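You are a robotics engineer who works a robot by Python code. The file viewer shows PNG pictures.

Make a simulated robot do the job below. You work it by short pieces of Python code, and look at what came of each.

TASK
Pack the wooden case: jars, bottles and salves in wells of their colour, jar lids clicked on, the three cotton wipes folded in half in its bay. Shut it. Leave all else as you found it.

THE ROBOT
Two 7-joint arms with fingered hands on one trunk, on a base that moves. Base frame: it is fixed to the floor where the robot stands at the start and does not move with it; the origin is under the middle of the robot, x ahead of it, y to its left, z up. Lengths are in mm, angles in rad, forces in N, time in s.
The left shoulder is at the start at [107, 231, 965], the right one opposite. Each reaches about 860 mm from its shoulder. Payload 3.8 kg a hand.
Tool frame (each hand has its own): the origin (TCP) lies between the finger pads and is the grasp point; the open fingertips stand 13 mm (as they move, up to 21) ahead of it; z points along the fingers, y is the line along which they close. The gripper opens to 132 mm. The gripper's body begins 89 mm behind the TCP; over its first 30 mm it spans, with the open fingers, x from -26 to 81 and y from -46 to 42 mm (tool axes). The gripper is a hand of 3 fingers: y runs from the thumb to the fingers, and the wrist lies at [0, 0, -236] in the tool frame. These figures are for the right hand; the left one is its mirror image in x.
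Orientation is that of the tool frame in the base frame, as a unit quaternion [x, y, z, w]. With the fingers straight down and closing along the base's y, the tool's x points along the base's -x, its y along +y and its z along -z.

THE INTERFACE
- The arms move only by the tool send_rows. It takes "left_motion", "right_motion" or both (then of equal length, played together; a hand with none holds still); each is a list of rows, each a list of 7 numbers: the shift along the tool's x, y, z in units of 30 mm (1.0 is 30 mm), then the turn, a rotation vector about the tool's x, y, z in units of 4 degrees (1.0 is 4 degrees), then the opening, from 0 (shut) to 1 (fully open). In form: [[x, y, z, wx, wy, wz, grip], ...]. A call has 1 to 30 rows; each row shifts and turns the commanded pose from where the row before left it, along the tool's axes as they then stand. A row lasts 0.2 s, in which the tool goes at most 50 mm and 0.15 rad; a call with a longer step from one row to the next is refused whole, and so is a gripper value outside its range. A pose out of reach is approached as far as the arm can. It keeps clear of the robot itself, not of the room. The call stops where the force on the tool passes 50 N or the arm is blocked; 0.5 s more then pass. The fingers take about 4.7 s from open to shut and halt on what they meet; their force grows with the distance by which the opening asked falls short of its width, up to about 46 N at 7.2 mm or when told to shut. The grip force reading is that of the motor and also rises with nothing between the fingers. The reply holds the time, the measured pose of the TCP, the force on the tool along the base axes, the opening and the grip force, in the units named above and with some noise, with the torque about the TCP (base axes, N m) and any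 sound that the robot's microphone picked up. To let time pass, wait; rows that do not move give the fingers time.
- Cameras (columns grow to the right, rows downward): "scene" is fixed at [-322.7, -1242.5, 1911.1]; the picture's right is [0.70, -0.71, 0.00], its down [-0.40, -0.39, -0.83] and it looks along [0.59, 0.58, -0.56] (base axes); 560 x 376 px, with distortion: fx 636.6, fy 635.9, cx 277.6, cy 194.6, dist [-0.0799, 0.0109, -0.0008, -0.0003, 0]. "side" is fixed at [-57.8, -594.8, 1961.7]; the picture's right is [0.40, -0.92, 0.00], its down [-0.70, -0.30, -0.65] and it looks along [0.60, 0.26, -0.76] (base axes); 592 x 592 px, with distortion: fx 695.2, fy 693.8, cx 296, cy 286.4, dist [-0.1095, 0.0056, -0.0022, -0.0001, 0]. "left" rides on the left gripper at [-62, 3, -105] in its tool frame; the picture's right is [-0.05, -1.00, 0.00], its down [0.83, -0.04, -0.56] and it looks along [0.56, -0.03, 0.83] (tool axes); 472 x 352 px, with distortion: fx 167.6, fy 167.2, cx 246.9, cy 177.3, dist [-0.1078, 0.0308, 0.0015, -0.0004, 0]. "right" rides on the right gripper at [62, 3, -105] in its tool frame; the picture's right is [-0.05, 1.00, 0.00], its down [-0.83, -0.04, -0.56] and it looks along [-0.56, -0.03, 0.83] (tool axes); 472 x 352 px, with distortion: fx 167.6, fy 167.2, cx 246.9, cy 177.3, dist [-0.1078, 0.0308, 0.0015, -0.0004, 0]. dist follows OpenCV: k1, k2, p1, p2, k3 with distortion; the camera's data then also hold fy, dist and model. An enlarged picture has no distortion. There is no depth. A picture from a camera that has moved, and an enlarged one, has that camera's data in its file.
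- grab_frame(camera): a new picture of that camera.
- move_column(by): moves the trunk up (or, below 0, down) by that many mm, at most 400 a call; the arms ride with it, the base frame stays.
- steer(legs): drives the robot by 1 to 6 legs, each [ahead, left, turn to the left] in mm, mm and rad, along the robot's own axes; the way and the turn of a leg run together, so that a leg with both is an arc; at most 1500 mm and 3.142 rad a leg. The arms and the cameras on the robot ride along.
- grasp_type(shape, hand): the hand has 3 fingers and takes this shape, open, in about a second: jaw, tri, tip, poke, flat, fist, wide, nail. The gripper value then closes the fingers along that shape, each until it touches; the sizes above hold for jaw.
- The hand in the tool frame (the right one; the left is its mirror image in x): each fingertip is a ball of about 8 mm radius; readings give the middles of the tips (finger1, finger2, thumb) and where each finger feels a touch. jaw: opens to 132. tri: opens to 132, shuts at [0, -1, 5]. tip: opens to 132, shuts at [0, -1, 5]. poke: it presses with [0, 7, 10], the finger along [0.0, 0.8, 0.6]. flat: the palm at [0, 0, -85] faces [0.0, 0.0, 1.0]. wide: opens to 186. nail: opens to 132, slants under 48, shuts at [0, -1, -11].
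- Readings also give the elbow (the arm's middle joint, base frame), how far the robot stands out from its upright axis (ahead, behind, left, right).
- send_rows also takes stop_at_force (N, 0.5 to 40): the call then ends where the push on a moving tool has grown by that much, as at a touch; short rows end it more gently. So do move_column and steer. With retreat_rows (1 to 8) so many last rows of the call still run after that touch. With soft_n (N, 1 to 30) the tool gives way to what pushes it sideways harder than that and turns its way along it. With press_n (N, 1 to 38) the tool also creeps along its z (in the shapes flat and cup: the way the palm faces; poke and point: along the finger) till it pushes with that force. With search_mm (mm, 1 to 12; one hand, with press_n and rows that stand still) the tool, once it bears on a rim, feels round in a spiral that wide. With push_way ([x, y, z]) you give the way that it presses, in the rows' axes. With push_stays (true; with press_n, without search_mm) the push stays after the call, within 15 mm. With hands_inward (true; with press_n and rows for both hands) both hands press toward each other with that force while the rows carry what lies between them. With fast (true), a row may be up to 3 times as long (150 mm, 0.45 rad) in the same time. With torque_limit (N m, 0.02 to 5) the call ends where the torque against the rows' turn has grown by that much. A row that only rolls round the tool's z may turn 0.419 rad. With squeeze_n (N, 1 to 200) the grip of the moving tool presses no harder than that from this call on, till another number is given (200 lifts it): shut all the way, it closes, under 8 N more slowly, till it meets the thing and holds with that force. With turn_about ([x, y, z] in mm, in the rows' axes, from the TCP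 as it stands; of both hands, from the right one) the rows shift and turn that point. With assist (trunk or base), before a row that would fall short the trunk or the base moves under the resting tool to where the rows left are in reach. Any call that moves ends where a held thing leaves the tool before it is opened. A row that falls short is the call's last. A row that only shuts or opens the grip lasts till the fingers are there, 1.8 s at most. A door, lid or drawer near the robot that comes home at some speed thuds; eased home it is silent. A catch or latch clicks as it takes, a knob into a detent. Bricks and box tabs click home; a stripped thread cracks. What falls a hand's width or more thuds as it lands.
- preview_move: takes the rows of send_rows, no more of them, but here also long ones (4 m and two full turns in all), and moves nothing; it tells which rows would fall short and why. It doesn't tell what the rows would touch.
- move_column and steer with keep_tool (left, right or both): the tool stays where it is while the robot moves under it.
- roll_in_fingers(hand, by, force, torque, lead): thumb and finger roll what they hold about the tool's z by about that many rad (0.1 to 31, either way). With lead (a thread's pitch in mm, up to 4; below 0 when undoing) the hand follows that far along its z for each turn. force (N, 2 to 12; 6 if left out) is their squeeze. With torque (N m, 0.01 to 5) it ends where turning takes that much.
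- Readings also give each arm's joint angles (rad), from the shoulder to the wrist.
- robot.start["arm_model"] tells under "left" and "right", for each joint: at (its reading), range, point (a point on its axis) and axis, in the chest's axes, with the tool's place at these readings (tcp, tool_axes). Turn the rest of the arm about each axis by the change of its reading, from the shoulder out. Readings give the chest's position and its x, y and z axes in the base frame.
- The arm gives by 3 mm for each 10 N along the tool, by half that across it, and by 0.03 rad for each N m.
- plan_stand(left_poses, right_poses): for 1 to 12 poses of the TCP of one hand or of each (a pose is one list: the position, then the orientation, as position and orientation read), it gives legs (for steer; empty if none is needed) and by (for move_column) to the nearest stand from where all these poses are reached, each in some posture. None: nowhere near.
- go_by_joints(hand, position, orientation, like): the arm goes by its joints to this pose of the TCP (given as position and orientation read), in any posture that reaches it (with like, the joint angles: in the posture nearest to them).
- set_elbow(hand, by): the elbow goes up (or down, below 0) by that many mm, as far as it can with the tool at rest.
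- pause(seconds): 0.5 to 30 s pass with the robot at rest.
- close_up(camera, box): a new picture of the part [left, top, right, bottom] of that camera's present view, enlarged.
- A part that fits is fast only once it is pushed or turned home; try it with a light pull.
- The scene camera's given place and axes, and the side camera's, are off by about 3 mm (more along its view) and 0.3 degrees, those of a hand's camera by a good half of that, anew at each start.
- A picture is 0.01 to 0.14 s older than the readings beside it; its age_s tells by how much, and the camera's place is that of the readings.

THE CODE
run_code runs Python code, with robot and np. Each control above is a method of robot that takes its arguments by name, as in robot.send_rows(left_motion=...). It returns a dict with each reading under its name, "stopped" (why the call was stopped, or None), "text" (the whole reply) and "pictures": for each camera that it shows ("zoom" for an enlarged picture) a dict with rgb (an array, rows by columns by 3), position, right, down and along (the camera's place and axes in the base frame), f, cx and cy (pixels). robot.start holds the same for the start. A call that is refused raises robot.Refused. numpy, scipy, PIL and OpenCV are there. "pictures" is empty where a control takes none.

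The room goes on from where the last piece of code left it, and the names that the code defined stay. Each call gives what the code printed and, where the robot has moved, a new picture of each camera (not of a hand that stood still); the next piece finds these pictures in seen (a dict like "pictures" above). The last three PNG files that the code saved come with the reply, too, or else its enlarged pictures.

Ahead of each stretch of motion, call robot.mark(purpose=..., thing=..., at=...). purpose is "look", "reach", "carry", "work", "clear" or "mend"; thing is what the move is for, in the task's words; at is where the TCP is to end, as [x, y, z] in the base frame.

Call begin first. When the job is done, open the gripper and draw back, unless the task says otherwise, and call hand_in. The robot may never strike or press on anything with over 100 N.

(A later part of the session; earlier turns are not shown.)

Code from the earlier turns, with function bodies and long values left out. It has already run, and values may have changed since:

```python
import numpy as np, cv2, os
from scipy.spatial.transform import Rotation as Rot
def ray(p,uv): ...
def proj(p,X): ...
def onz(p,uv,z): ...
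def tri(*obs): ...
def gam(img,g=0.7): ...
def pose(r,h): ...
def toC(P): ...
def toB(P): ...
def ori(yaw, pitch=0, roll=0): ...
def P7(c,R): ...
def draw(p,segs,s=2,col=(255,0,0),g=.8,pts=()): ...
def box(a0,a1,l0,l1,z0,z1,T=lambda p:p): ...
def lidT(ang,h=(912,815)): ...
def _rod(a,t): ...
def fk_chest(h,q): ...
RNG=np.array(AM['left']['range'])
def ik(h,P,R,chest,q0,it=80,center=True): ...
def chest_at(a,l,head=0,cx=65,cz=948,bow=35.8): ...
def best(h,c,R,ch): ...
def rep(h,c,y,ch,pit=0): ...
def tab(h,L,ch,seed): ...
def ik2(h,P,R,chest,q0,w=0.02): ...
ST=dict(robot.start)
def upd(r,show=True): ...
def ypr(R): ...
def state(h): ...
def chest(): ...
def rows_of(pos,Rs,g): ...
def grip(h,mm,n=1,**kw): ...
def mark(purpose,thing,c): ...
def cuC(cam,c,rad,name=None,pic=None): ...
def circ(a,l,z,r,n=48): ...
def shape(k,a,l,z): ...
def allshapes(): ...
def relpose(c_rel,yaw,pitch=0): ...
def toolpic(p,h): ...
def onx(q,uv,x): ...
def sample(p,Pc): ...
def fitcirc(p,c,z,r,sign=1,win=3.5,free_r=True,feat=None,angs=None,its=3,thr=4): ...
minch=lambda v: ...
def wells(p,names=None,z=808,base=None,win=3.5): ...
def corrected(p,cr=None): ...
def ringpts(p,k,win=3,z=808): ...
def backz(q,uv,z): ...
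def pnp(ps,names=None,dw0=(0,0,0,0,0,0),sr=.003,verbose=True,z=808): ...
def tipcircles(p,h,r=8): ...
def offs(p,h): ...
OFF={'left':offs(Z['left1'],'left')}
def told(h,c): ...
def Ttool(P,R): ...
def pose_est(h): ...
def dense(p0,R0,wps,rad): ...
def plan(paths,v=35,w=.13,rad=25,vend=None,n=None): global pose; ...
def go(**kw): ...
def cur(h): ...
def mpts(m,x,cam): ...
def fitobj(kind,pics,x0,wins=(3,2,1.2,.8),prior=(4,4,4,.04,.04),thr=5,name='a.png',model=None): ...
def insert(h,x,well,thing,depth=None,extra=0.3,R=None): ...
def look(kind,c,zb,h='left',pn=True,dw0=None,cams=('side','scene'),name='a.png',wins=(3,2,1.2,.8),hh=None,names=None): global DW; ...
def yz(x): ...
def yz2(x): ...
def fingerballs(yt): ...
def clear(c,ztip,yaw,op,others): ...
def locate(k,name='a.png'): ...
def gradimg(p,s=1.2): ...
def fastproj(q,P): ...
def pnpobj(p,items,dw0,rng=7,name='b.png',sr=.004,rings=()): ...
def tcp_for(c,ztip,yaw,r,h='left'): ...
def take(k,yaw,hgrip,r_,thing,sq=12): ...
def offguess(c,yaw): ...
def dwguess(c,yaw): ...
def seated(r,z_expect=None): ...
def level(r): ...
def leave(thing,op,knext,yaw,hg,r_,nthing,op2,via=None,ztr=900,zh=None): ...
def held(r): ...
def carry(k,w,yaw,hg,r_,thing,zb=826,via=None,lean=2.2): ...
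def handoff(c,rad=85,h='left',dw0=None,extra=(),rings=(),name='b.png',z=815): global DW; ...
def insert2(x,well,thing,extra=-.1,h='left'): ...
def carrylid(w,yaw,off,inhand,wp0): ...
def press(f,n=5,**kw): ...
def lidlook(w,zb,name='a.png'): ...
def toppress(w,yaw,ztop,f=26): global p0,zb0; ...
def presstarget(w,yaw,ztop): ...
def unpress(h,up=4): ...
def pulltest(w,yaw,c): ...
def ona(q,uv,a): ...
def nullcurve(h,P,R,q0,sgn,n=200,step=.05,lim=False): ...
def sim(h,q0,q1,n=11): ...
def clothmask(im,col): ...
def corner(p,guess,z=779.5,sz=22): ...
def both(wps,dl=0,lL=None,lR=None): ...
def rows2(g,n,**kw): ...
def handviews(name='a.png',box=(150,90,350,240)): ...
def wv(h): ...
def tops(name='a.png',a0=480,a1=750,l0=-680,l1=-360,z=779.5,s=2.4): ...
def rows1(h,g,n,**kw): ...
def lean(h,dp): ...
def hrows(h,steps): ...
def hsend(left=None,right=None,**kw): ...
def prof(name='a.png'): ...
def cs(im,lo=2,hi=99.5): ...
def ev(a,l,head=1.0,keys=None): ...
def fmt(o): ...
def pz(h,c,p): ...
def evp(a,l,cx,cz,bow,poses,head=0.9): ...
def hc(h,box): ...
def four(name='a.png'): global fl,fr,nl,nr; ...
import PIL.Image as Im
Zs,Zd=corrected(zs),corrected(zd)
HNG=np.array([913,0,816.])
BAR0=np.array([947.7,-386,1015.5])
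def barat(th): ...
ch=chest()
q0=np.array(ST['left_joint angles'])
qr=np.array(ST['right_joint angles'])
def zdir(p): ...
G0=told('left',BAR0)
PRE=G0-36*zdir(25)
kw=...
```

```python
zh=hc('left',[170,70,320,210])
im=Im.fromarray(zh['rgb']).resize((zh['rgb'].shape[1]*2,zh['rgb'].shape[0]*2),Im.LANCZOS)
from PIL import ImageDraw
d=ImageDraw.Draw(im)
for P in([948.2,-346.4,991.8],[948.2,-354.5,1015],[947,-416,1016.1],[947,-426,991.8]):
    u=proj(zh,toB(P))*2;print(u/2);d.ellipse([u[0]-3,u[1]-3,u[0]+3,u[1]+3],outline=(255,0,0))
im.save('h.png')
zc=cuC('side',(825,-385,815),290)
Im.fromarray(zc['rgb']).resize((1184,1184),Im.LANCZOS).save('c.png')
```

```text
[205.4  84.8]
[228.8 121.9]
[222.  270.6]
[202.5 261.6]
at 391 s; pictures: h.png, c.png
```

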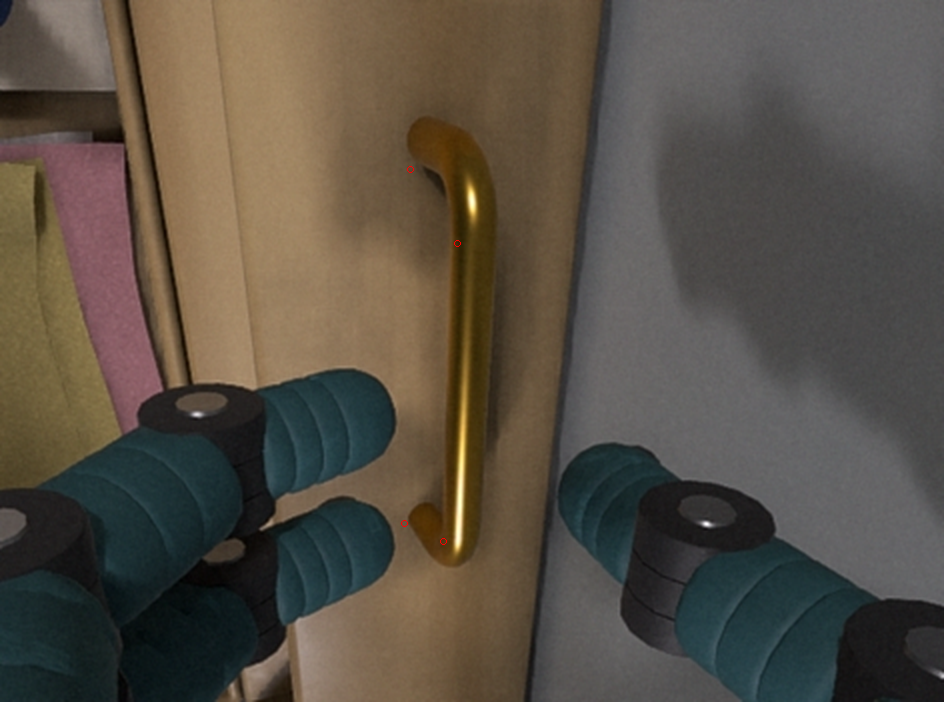

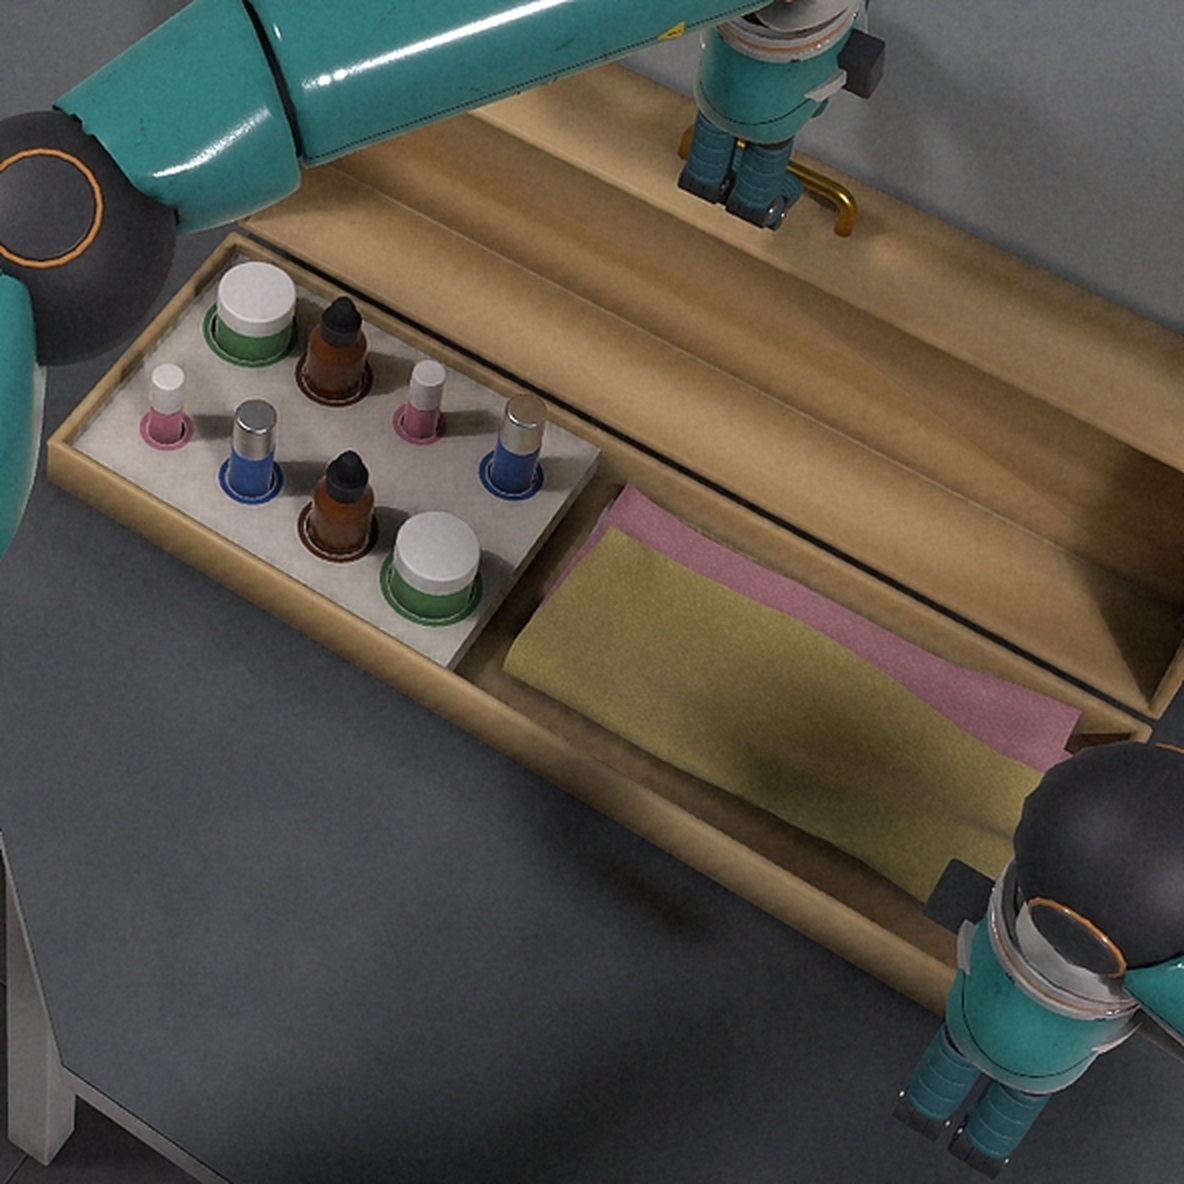

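```python
Zh=corrected(zh)
pts=np.array([[948.2,-346.4,991.8],[948.2,-354.5,1015.3],[947,-416,1015.8],[947,-426,991.8]])
print(proj(Zh,toB(pts))*2)
# right foot from side cam
print(toC(onz(Zd,(426,377),991.8)))
pts[3]=toC(onz(Zd,(426,377),991.8))
from scipy.optimize import least_squares
obsf=np.array([[427,138],[424,521]])/2   # post feet (centres)
barpx=np.array([[473,240],[470,350],[464,450],[461,520]])/2
def res(d):
    e=[]
    e+=list((proj(Zh,toB(pts[[0,3]]+d))-obsf).ravel())
    A,B=proj(Zh,toB(pts[[1,2]]+d));n=np.array([-(B-A)[1],(B-A)[0]]);n/=np.linalg.norm(n)
    e+=list((barpx-A)@n);return np.array(e)
s=least_squares(res,np.zeros(3));print(s.x.round(1),s.fun.round(1))
# hinge: lid's and case's corners in the side close-up
Zc=corrected(zc)
for nm,uv,z in(('case back-left',(236,234),815),('case back-right',(1146,730),815),('case front-left',(50,441),815)):
    print(nm,toC(onz(Zc,np.array(uv)/2,z)).round(1))
for nm,uv in(('lid left',(241,223)),('lid right',(1157,716))):
    print(nm,[toC(onz(Zc,np.array(uv)/2,z)).round(1) for z in(815,818,821)])
```

```text
[[446.1 155.3]
 [497.7 229.9]
 [474.8 533.6]
 [432.  517. ]]
[ 947.5 -426.9  991.8]
[-5.5  3.3  3.8] [-0.2  0.2 -2.8 -0.5  2.2  0.3  0.1 -0.5]
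case back-left [ 911.1 -129.2  815. ]
case back-right [ 909.  -643.9  815. ]
case front-left [ 739.5 -127.6  815. ]
lid left [array([ 919.3, -127.2,  815. ]), array([ 917.1, -128.4,  818. ]), array([ 914.9, -129.6,  821. ])]
lid right [array([ 919.3, -645.3,  815. ]), array([ 917.1, -645.2,  818. ]), array([ 914.8, -645.1,  821. ])]
at 391 s; pictures: none, as the robot has not moved
```

```python
z0={k:v for k,v in zh.items() if k!='dw'};Z0=corrected(z0)
ft=np.array(ST['left_fingertips']);print(ft, toC(ft))
p,R=pose(ST,'left');print(R.inv().apply(ft-p).round(1))
tips=np.array([[-12,21,5],[12,21,5],[0,-22,4]])
print(proj(Z0,ft)*2, proj(Z0,p+R.apply(tips))*2)
BT=BAR0-OFF['left']+s.x;print('bar told',BT,'in tool',R.inv().apply(toB(BT)-p).round(1))
```

```text
[[-13.   20.6   4.7]
 [ 12.4  20.6   4.5]
 [ -0.4 -22.4   5.2]] [[-17.2  17.3   4.7]
 [  7.6  22.8   4.5]
 [  4.5 -21.9   5.2]]
[[-404.3 1304.4  551.4]
 [-409.9 1282.   561.9]
 [-365.1 1284.6  560.1]]
[[-2709.6 -1210.8]
 [-2591.8 -1199.7]
 [-2397.6  -996.5]] [[349.4 404.3]
 [355.1 537.3]
 [621.7 489.5]]
bar told [ 947.7 -379.7 1023.3] in tool [-3.3  3.  30.2]
at 391 s; pictures: none, as the robot has not moved
```

```python
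G1=BT+np.array([0,0,0.])-0.5*zdir(25)
mark('reach','handle of the case lid',G1)
r=go(left=[(G1,ori(90,25))],gl=21,v=9,stop_at_force=5)
if not r['stopped']:
    r=grip('left',0,2,squeeze_n=18)
zh=hc('left',[170,90,320,230])
Im.fromarray(zh['rgb']).resize((zh['rgb'].shape[1]*2,zh['rgb'].shape[0]*2),Im.LANCZOS).save('h.png')
```

```text
t 392.7 stopped: None
   | left joints allow a turn about the tool's z of: [3.665, -2.269]
  left [ 947.4 -379.6 1024.1] ypr [90.  24.9 -0.1] F [ 0.5 -0.5 -0.3] w 20.7 gf 0.2 marg 0.52 q [2.44, 0.71, -1.6, 0.84, -1.43, 1.39, 0.66] el [ 600.2 -223.5 1178.8]
t 394.6 stopped: None
   | left joints allow a turn about the tool's z of: [3.665, -2.269]
  left [ 947.4 -379.8 1023.1] ypr [89.8 24.7 -0.3] F [ 0.3 -1.3 -1.8] w 2.7 gf 17.6 marg 0.52 q [2.44, 0.71, -1.6, 0.84, -1.43, 1.39, 0.66] el [ 600.2 -223.5 1178.8]
     left_touch [[-11.1, 3.0, 3.2], [11.9, 3.8, 4.4], [0.7, -5.2, 3.5]]
at 395 s; pictures: scene, left, side, h.png
```

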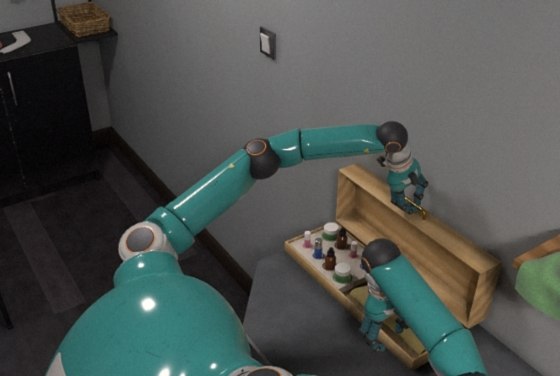

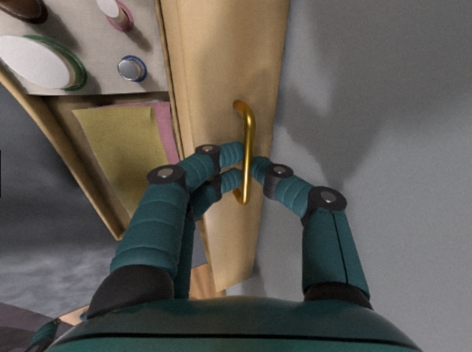

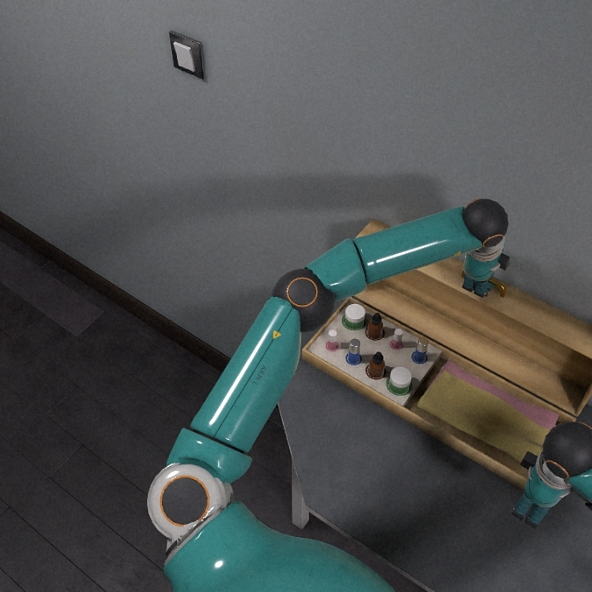

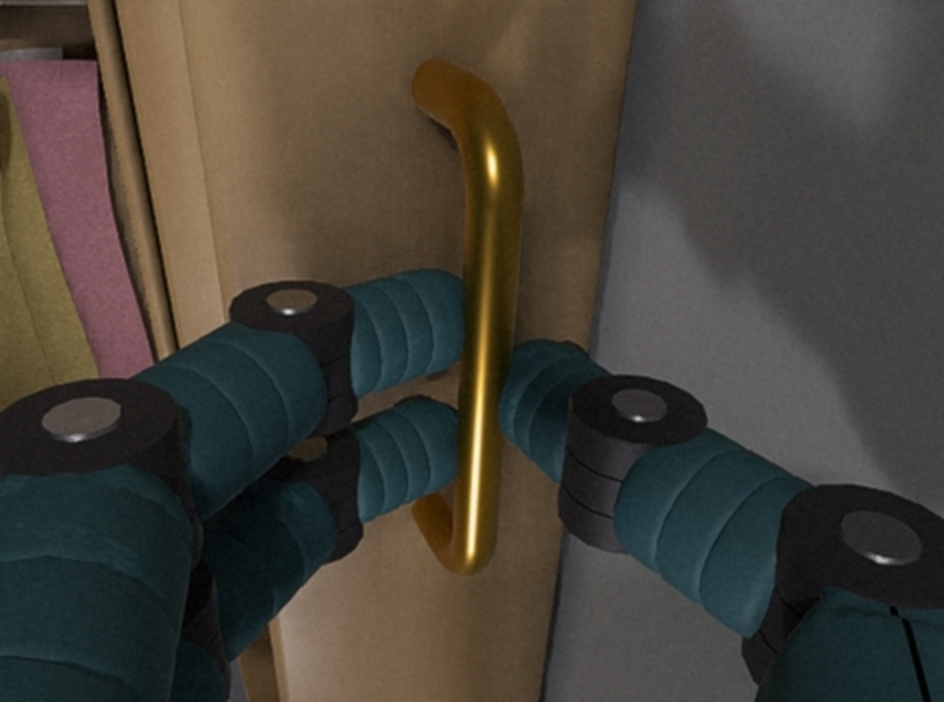

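```python
HNG=np.array([915.5,0,816.])
c0=cur('left')-BAR0;c1=np.array([4.,5.5,5.]);print(cur('left'),c0)
def PA(th): return barat(th)+c0+(c1-c0)*th/90
def pitchA(th): return 25+(48-25)*th/90
def arc(t0,t1,n): return [(PA(t),ori(90,pitchA(t))) for t in np.linspace(t0,t1,n+1)[1:]]
go(left=arc(0,90,18),v=14,rad=8,preview=True)
mark('work','lid of the case (shut it)',PA(90))
r=go(left=arc(0,15,5),v=9,rad=5,stop_at_force=10)
```

```text
[ 947.5 -379.7 1023.6] [-0.2  6.3  8.1]
25 rows; every row is in reach
left fingertips at the last pose, as now bent (base frame): [[621.0, -516.0, 844.0], [616.0, -540.0, 843.0], [630.0, -530.0, 859.0]]
t 397.3 stopped: None
   | left joints allow a turn about the tool's z of: [3.84, -2.094]
  left [ 895.8 -380.  1023.2] ypr [89.9 28.8 -0.2] F [ 1.5 -0.7 -3.9] w 2.9 gf 18.1 marg 0.48 q [2.49, 0.91, -1.61, 1.32, -1.52, 1.33, 0.95] el [ 578.4 -161.6 1197.2]
     left_touch [[-11.6, 4.9, 3.9], [11.6, 4.5, 3.4], [-0.1, -3.8, 3.0]]
at 397 s; pictures: scene, left, side
```

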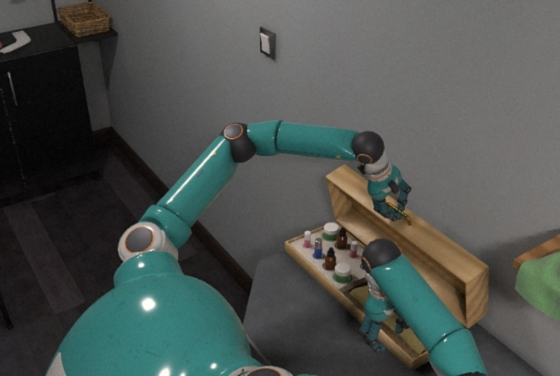

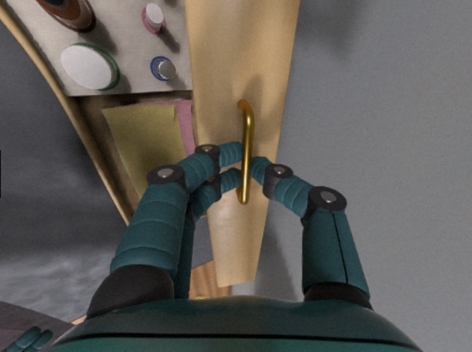

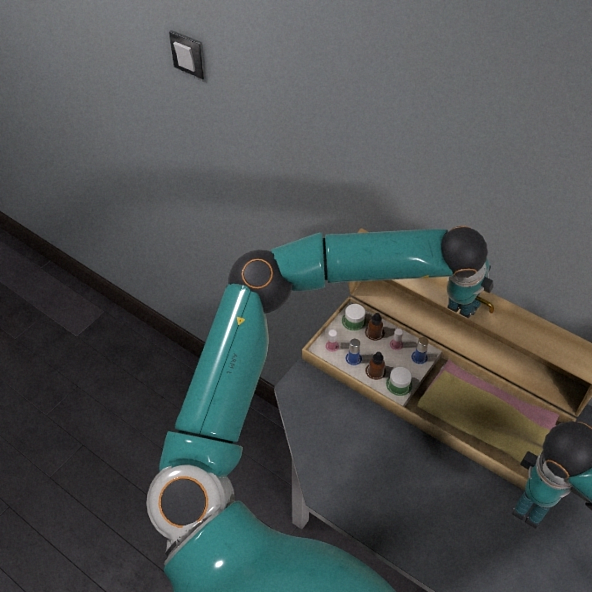

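```python
c1=np.array([4.5,5.8,4.5])
r=go(left=arc(15,72,12),v=16,rad=8)
zh=hc('left',[170,90,320,230])
Im.fromarray(zh['rgb']).resize((zh['rgb'].shape[1]*2,zh['rgb'].shape[0]*2),Im.LANCZOS).save('h.png')
```

```text
t 400.6 stopped: None
   | left joints allow a turn about the tool's z of: [5.061, -1.222]
  left [ 739.9 -379.5  915.1] ypr [90.1 43.7  0.1] F [ 3.9  1.  -0.5] w 0.0 gf 17.7 marg 0.20 q [2.45, 1.12, -1.76, 2.31, -2.11, 1.33, 1.85] el [ 555.9  -99.  1186. ]
     left_touch [[-8.6, 0.6, -2.2], [9.8, 1.6, -2.3], [1.0, -2.7, 0.6]]
at 401 s; pictures: scene, left, side, h.png
```

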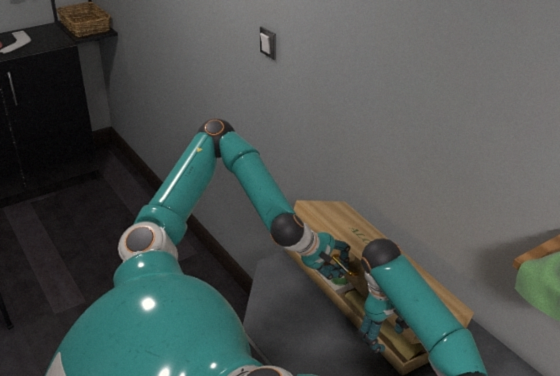

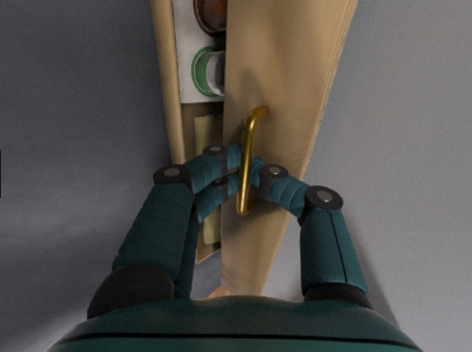

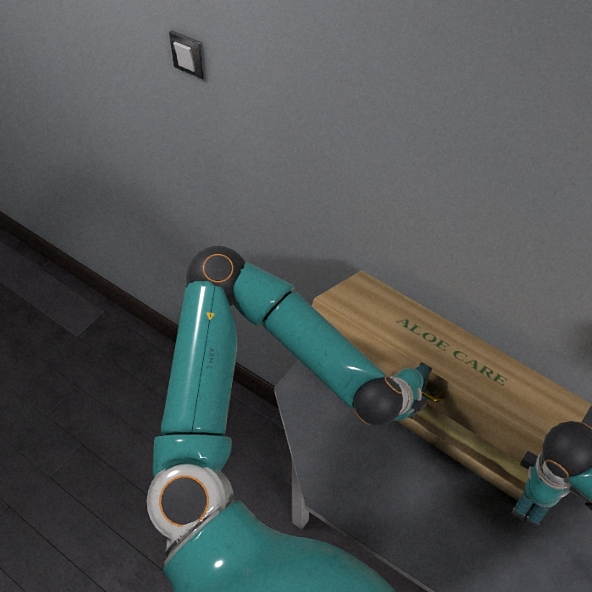

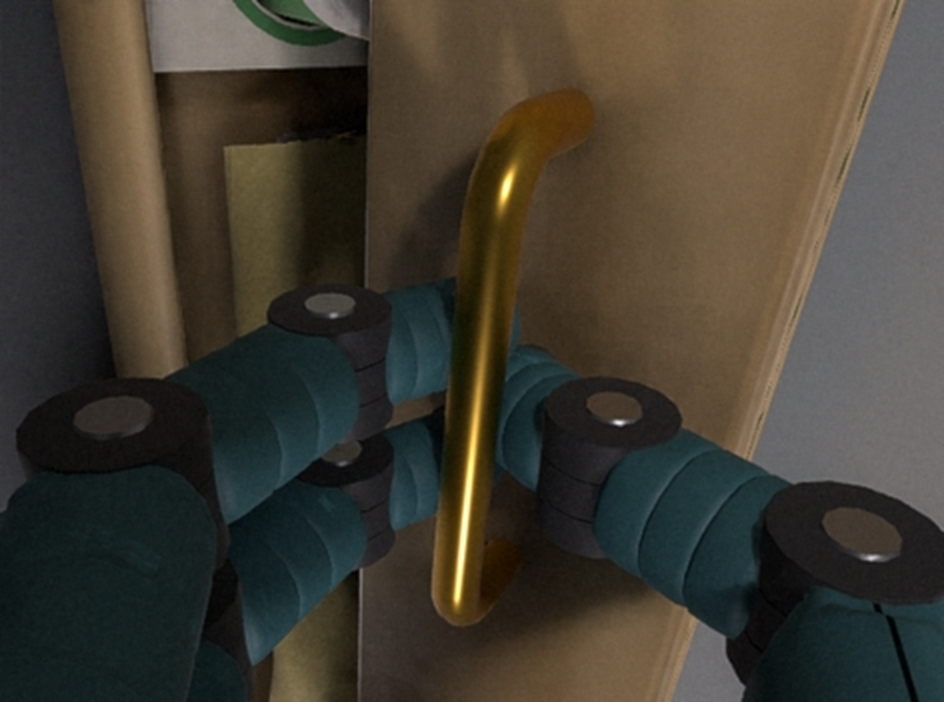

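```python
cA=cur('left')-barat(72);cB=np.array([3.3,cA[1],2.7]);print(cA)
def PB(th): return barat(th)+cA+(cB-cA)*min(1,(th-72)/18)
ths=[76,80,84,87,89.5,91.5]
wp=[(PB(t),ori(90,43.7+(51-43.7)*min(1,(t-72)/17))) for t in ths]
go(left=wp,v=[8,8,6,4,2.5,2],rad=3,preview=True)
mark('work','lid of the case (ease it home)',PB(90))
r=go(left=wp,v=[8,8,6,4,2.5,2],rad=3,stop_at_force=6)
zh=hc('left',[130,40,370,280])
Im.fromarray(zh['rgb']).resize((zh['rgb'].shape[1]*2,zh['rgb'].shape[0]*2),Im.LANCZOS).save('h.png')
```

```text
[4.2 6.5 6.8]
18 rows; every row is in reach
left fingertips at the last pose, as now bent (base frame): [[621.0, -516.0, 841.0], [616.0, -540.0, 841.0], [622.0, -529.0, 848.0]]
t 404.9 stopped: None
   | left joints allow a turn about the tool's z of: [5.76, -1.745]
  left [ 718.2 -380.   847.2] ypr [90.2 51.   0.3] F [3.  0.6 1.7] w 0.0 gf 17.9 marg 0.08 q [2.29, 1.0, -1.88, 2.43, -2.5, 1.49, 2.14] el [ 587.9 -122.8 1137.8]
     left_touch [None, None, [0.0, -2.4, 1.3]]
at 405 s; pictures: scene, left, side, h.png
```

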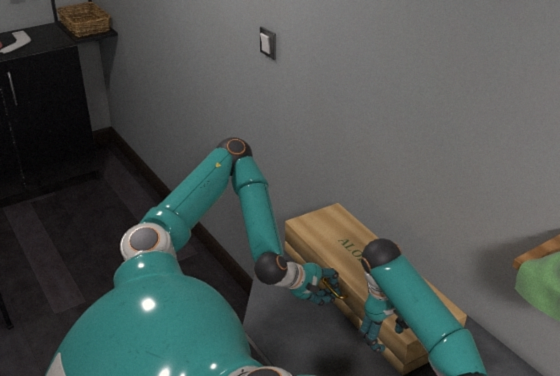

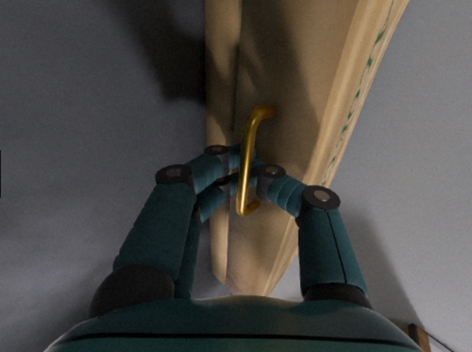

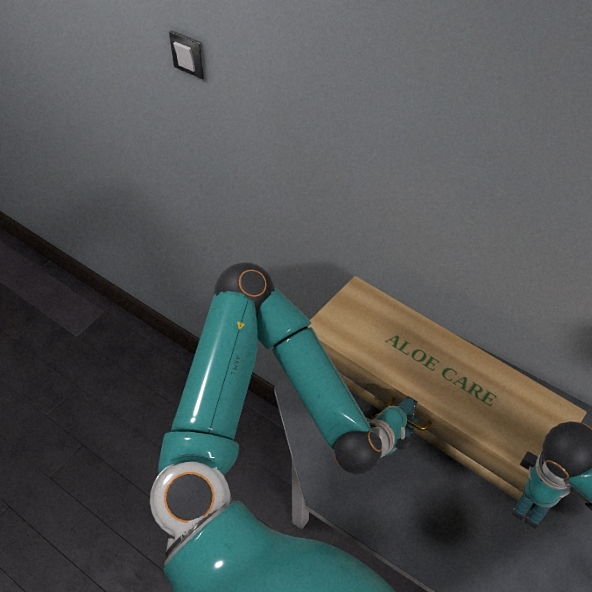

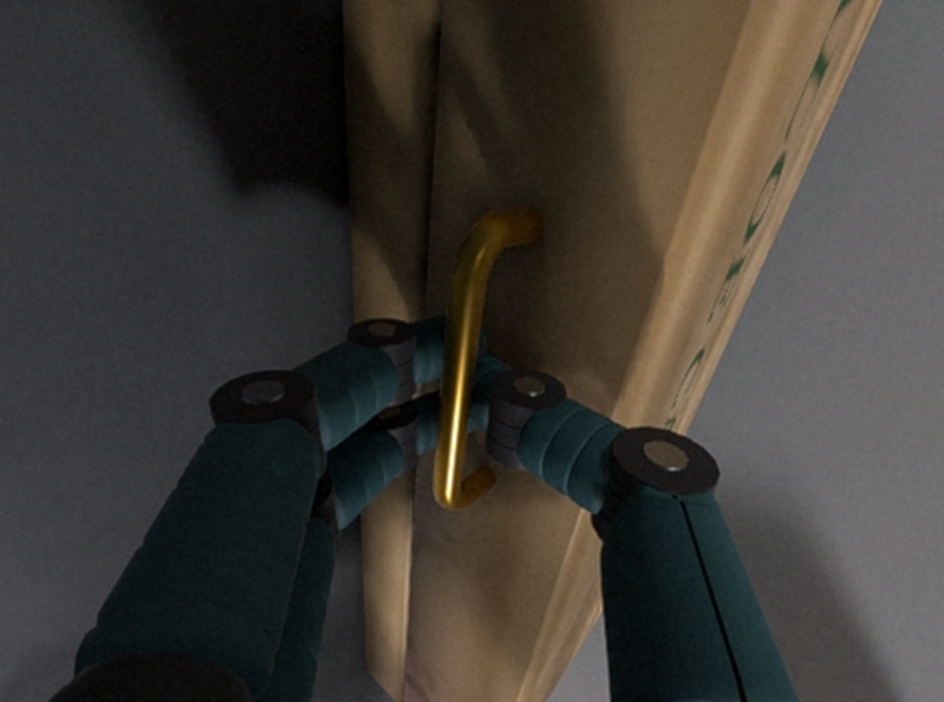

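```python
pr=robot.grab_frame(camera='right')['pictures']['right']
Im.fromarray(pr['rgb']).resize((944,704),Im.LANCZOS).save('r.png')
z1=cuC('scene',(745,-640,820),70);Im.fromarray(z1['rgb']).resize((1120,752),Im.LANCZOS).save('s.png')
z2=cuC('scene',(745,-170,830),80);Im.fromarray(z2['rgb']).resize((1120,752),Im.LANCZOS).save('s2.png')
```

```text
at 405 s; pictures: r.png, s.png, s2.png
```

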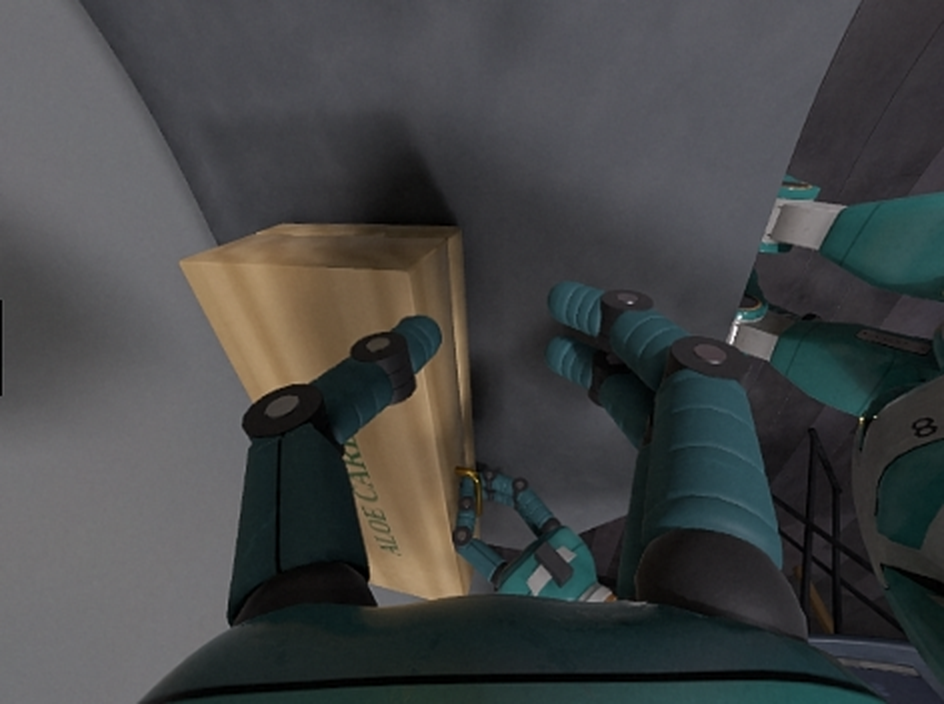

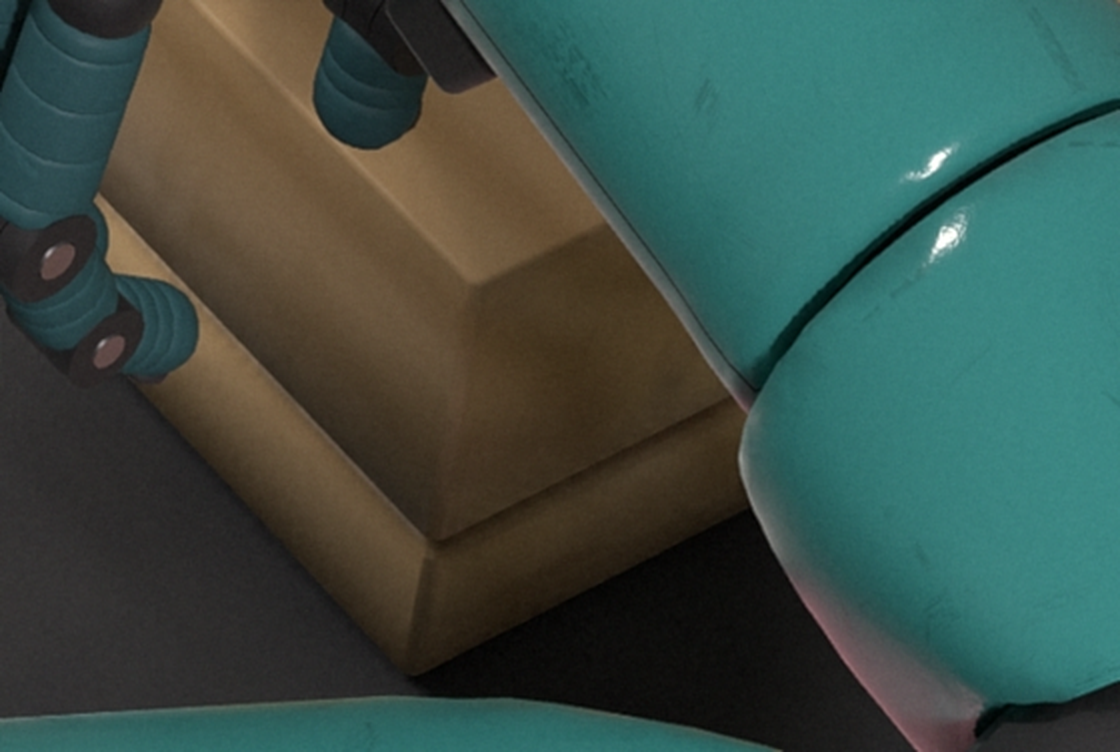

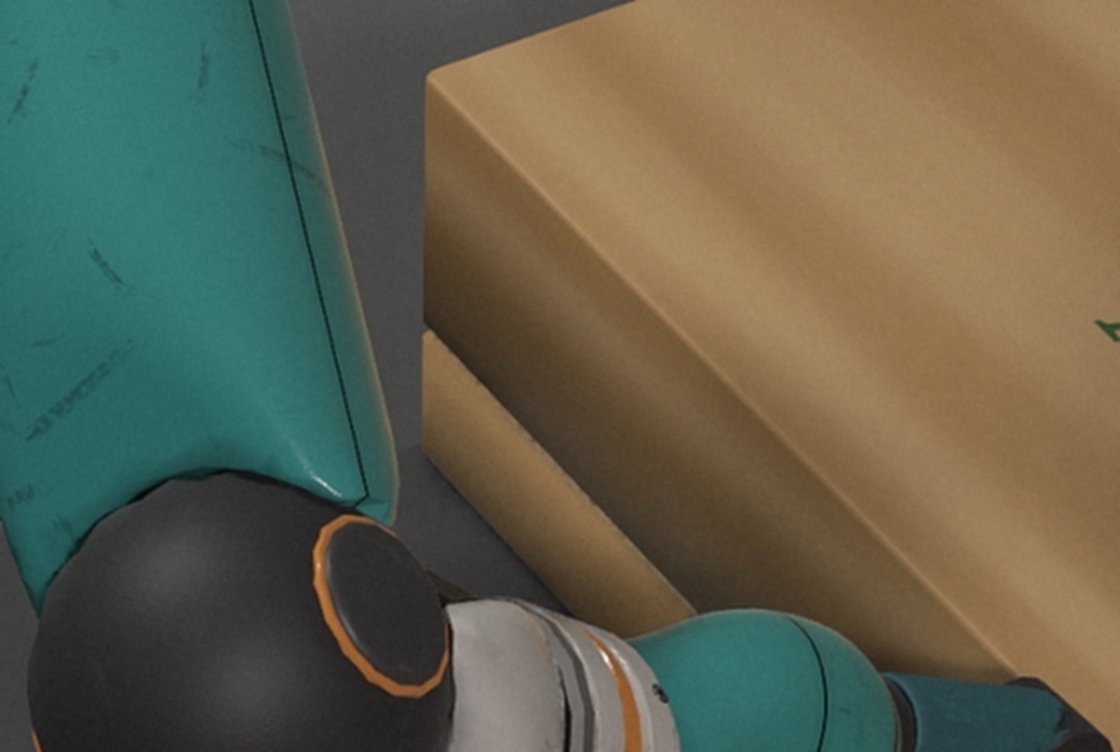

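```python
z3=hc('left',[195,20,275,100])
def br(im,g=0.55): return (255*(im/255.)**g).astype(np.uint8)
Im.fromarray(br(z3['rgb'])).resize((944,int(944*z3['rgb'].shape[0]/z3['rgb'].shape[1])),Im.LANCZOS).save('h.png')
z4=cuC('side',(825,-135,886),120);Im.fromarray(z4['rgb']).resize((1184,1184),Im.LANCZOS).save('d.png')
z5=cuC('scene',(825,-135,870),100);Im.fromarray(z5['rgb']).resize((1120,752),Im.LANCZOS).save('s.png');print(z5['rgb'].shape,z3['rgb'].shape,z3['f'])
```

```text
(375, 560, 3) (351, 472, 3) 628.5
at 405 s; pictures: h.png, d.png, s.png
```

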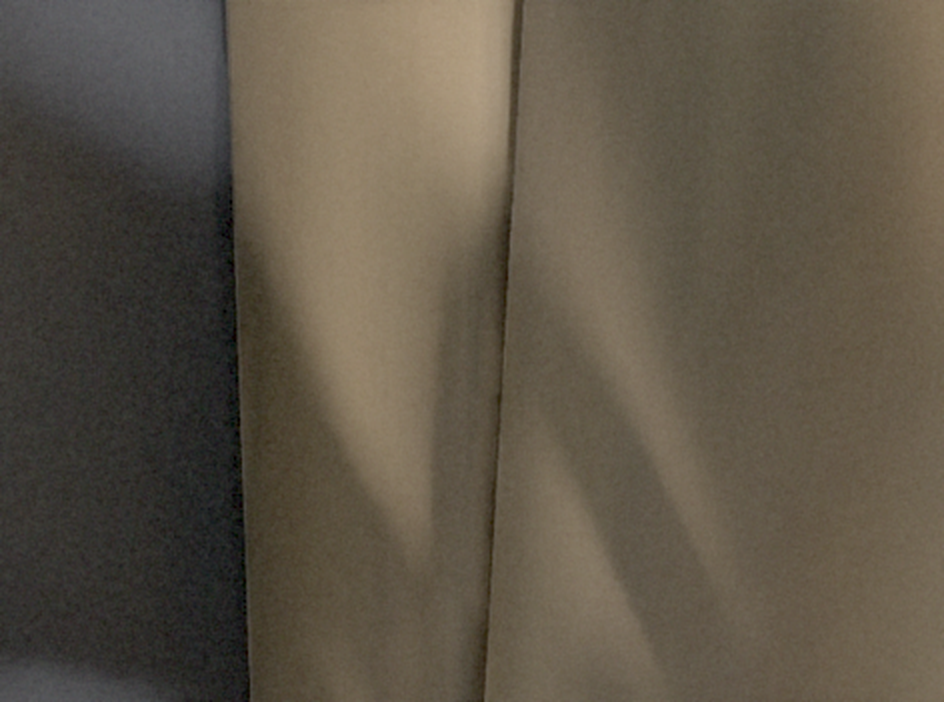

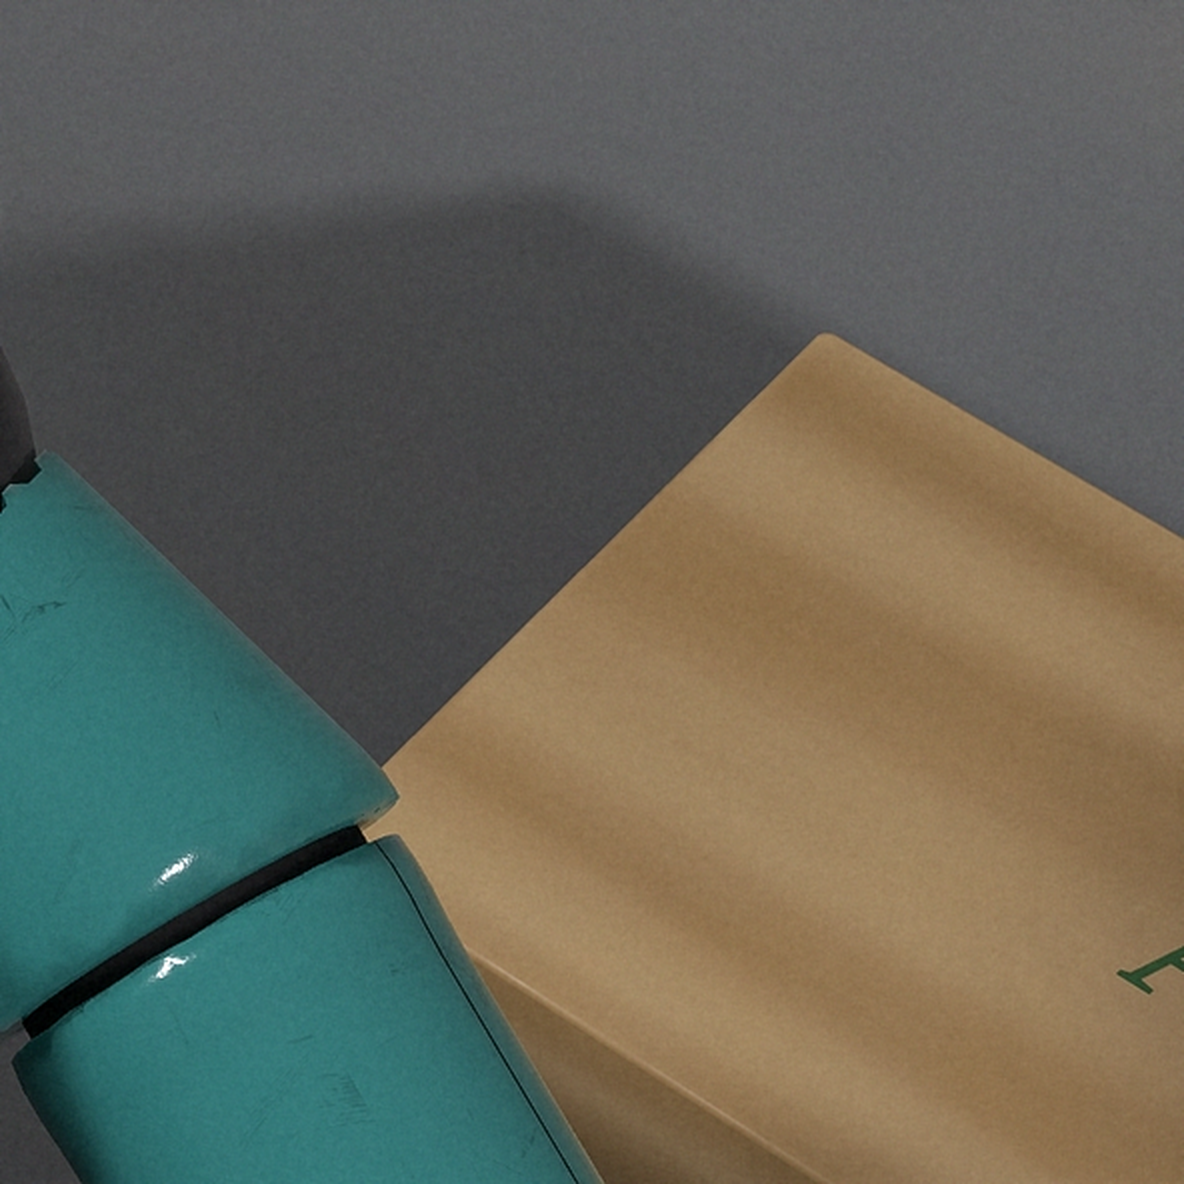

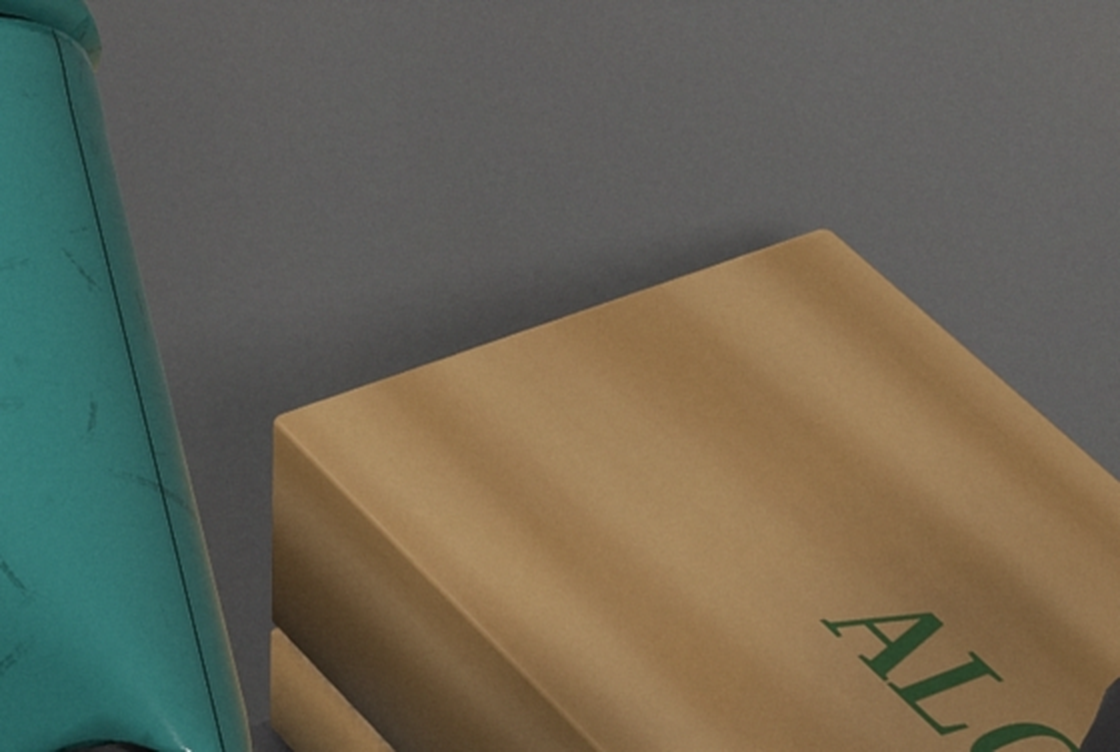

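```python
Z4,Z5=corrected(z4),corrected(z5)
def plane_of(Z,u0,u1):
    o,v0=ray(Z,np.array(u0)/2-.25);_,v1=ray(Z,np.array(u1)/2-.25);n=np.cross(v0,v1);return o,n/np.linalg.norm(n)
def edgefit(z,u0,u1,n=30):
    im=z['rgb'].astype(float);sig=im[...,0]-im[...,2];u0=np.array(u0)/2;u1=np.array(u1)/2
    t=(u1-u0)/np.linalg.norm(u1-u0);nn=np.array([-t[1],t[0]]);P=[]
    from scipy.ndimage import map_coordinates,gaussian_filter
    sig=gaussian_filter(sig,.8)
    for s_ in np.linspace(.08,.92,n):
        c=u0+(u1-u0)*s_;k=np.linspace(-6,6,121);v=map_coordinates(sig,[c[1]+k*nn[1],c[0]+k*nn[0]],order=1)
        m=(v[:15].mean()+v[-15:].mean())/2;i=np.argmin(abs(v-m));P.append(c+k[i]*nn)
    P=np.array(P);c=P.mean(0);d=np.linalg.svd(P-c)[2][0];return [c+d*((u-c)@d) for u in(u0,u1)]
e4=edgefit(z4,(385,765),(822,333));e5=edgefit(z5,(275,417),(825,228))
o,v0=ray(Z4,e4[0]);_,v1=ray(Z4,e4[1]);n4=np.cross(v0,v1)
for u in e5:
    o5,v=ray(Z5,u);X=o5+v*((o-o5)@n4)/(v@n4);print(toC(X).round(1))
for u in e5:
    o5,v=ray(Z5,u);o5=toC(o5);v=toC(v);print('on l=-128',(o5+v*(-128-o5[1])/v[1]).round(1))
```

```text
[ 740.4 -124.7  884.3]
[ 914.  -133.9  884.2]
on l=-128 [ 738.1 -128.   887.3]
on l=-128 [ 918.9 -128.   878.9]
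at 405 s; pictures: none, as the robot has not moved
```

```python
def inter(a,b):
    d1=a[1]-a[0];d2=b[1]-b[0];t=np.linalg.solve(np.c_[d1,-d2],b[0]-a[0]);return a[0]+d1*t[0]
b4=edgefit(z4,(832,334),(1180,537));b5=edgefit(z5,(833,232),(1116,478))
cb4=inter(e4,b4);cb5=inter(e5,b5);X,e=tri((Z4,cb4),(Z5,cb5));print('back-left top',toC(X).round(1),e.round(2))
f4=[np.array((480,958))/2,np.array((820,1180))/2];f5=[np.array((284,428))/2,np.array((598,748))/2]
cf4=inter(e4,f4);cf5=inter(e5,f5);X,e=tri((Z4,cf4),(Z5,cf5));print('front-left top',cf4*2,cf5*2,toC(X).round(1),e.round(2))
Z1,Z2=corrected(z1),corrected(z2)
for nm,Z,uv in(('FL lid top',Z2,(428,75)),('FL lid bottom',Z2,(426,323)),('FL base top',Z2,(425,333)),('FL base bottom',Z2,(422,447)),('FR lid top',Z1,(472,284)),('FR lid bottom',Z1,(436,541)),('FR base top',Z1,(432,552)),('FR base bottom',Z1,(416,676))):
    print(nm,ona(Z,np.array(uv)/2,740).round(1))
for uv in((440,540),(735,394)):
    o,v=ray(Z1,np.array(uv)/2);o=toC(o);v=toC(v);print('right seam',(o+v*(-645-o[1])/v[1]).round(1))
for uv in((425,673),(748,510)):
    o,v=ray(Z1,np.array(uv)/2);o=toC(o);v=toC(v);print('right base bottom',(o+v*(-645-o[1])/v[1]).round(1))
```

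```text
back-left top [ 914.4 -133.9  884.1] [0.1 0.1]
front-left top [303.6 842.8] [271.4 415.2] [ 739.6 -124.6  884.3] [0. 0.]
FL lid top [ 740.  -126.   883.9]
FL lid bottom [ 740.  -126.3  817.2]
FL base top [ 740.  -126.   814.2]
FL base bottom [ 740.  -125.3  781.9]
FR lid top [ 740.  -618.9  844.2]
FR lid bottom [ 740.  -620.6  777.5]
FR base top [ 740.  -620.1  774. ]
FR base bottom [ 740.  -621.3  740.8]
right seam [ 712.2 -645.   818.8]
right seam [ 785.6 -645.   812. ]
right base bottom [ 714.2 -645.   782. ]
right base bottom [ 796.  -645.   774.4]
at 405 s; pictures: none, as the robot has not moved
```

```python
z6=cuC('side',(800,-600,850),160);Im.fromarray(z6['rgb']).resize((1184,1184),Im.LANCZOS).save('d.png')
z7=cuC('scene',(800,-560,850),170);Im.fromarray(z7['rgb']).resize((1120,750),Im.LANCZOS).save('s.png')
zr=hc('right',[70,90,270,310]);Im.fromarray(zr['rgb']).resize((zr['rgb'].shape[1]*2,zr['rgb'].shape[0]*2),Im.LANCZOS).save('r.png')
```

```text
at 405 s; pictures: d.png, s.png, r.png
```

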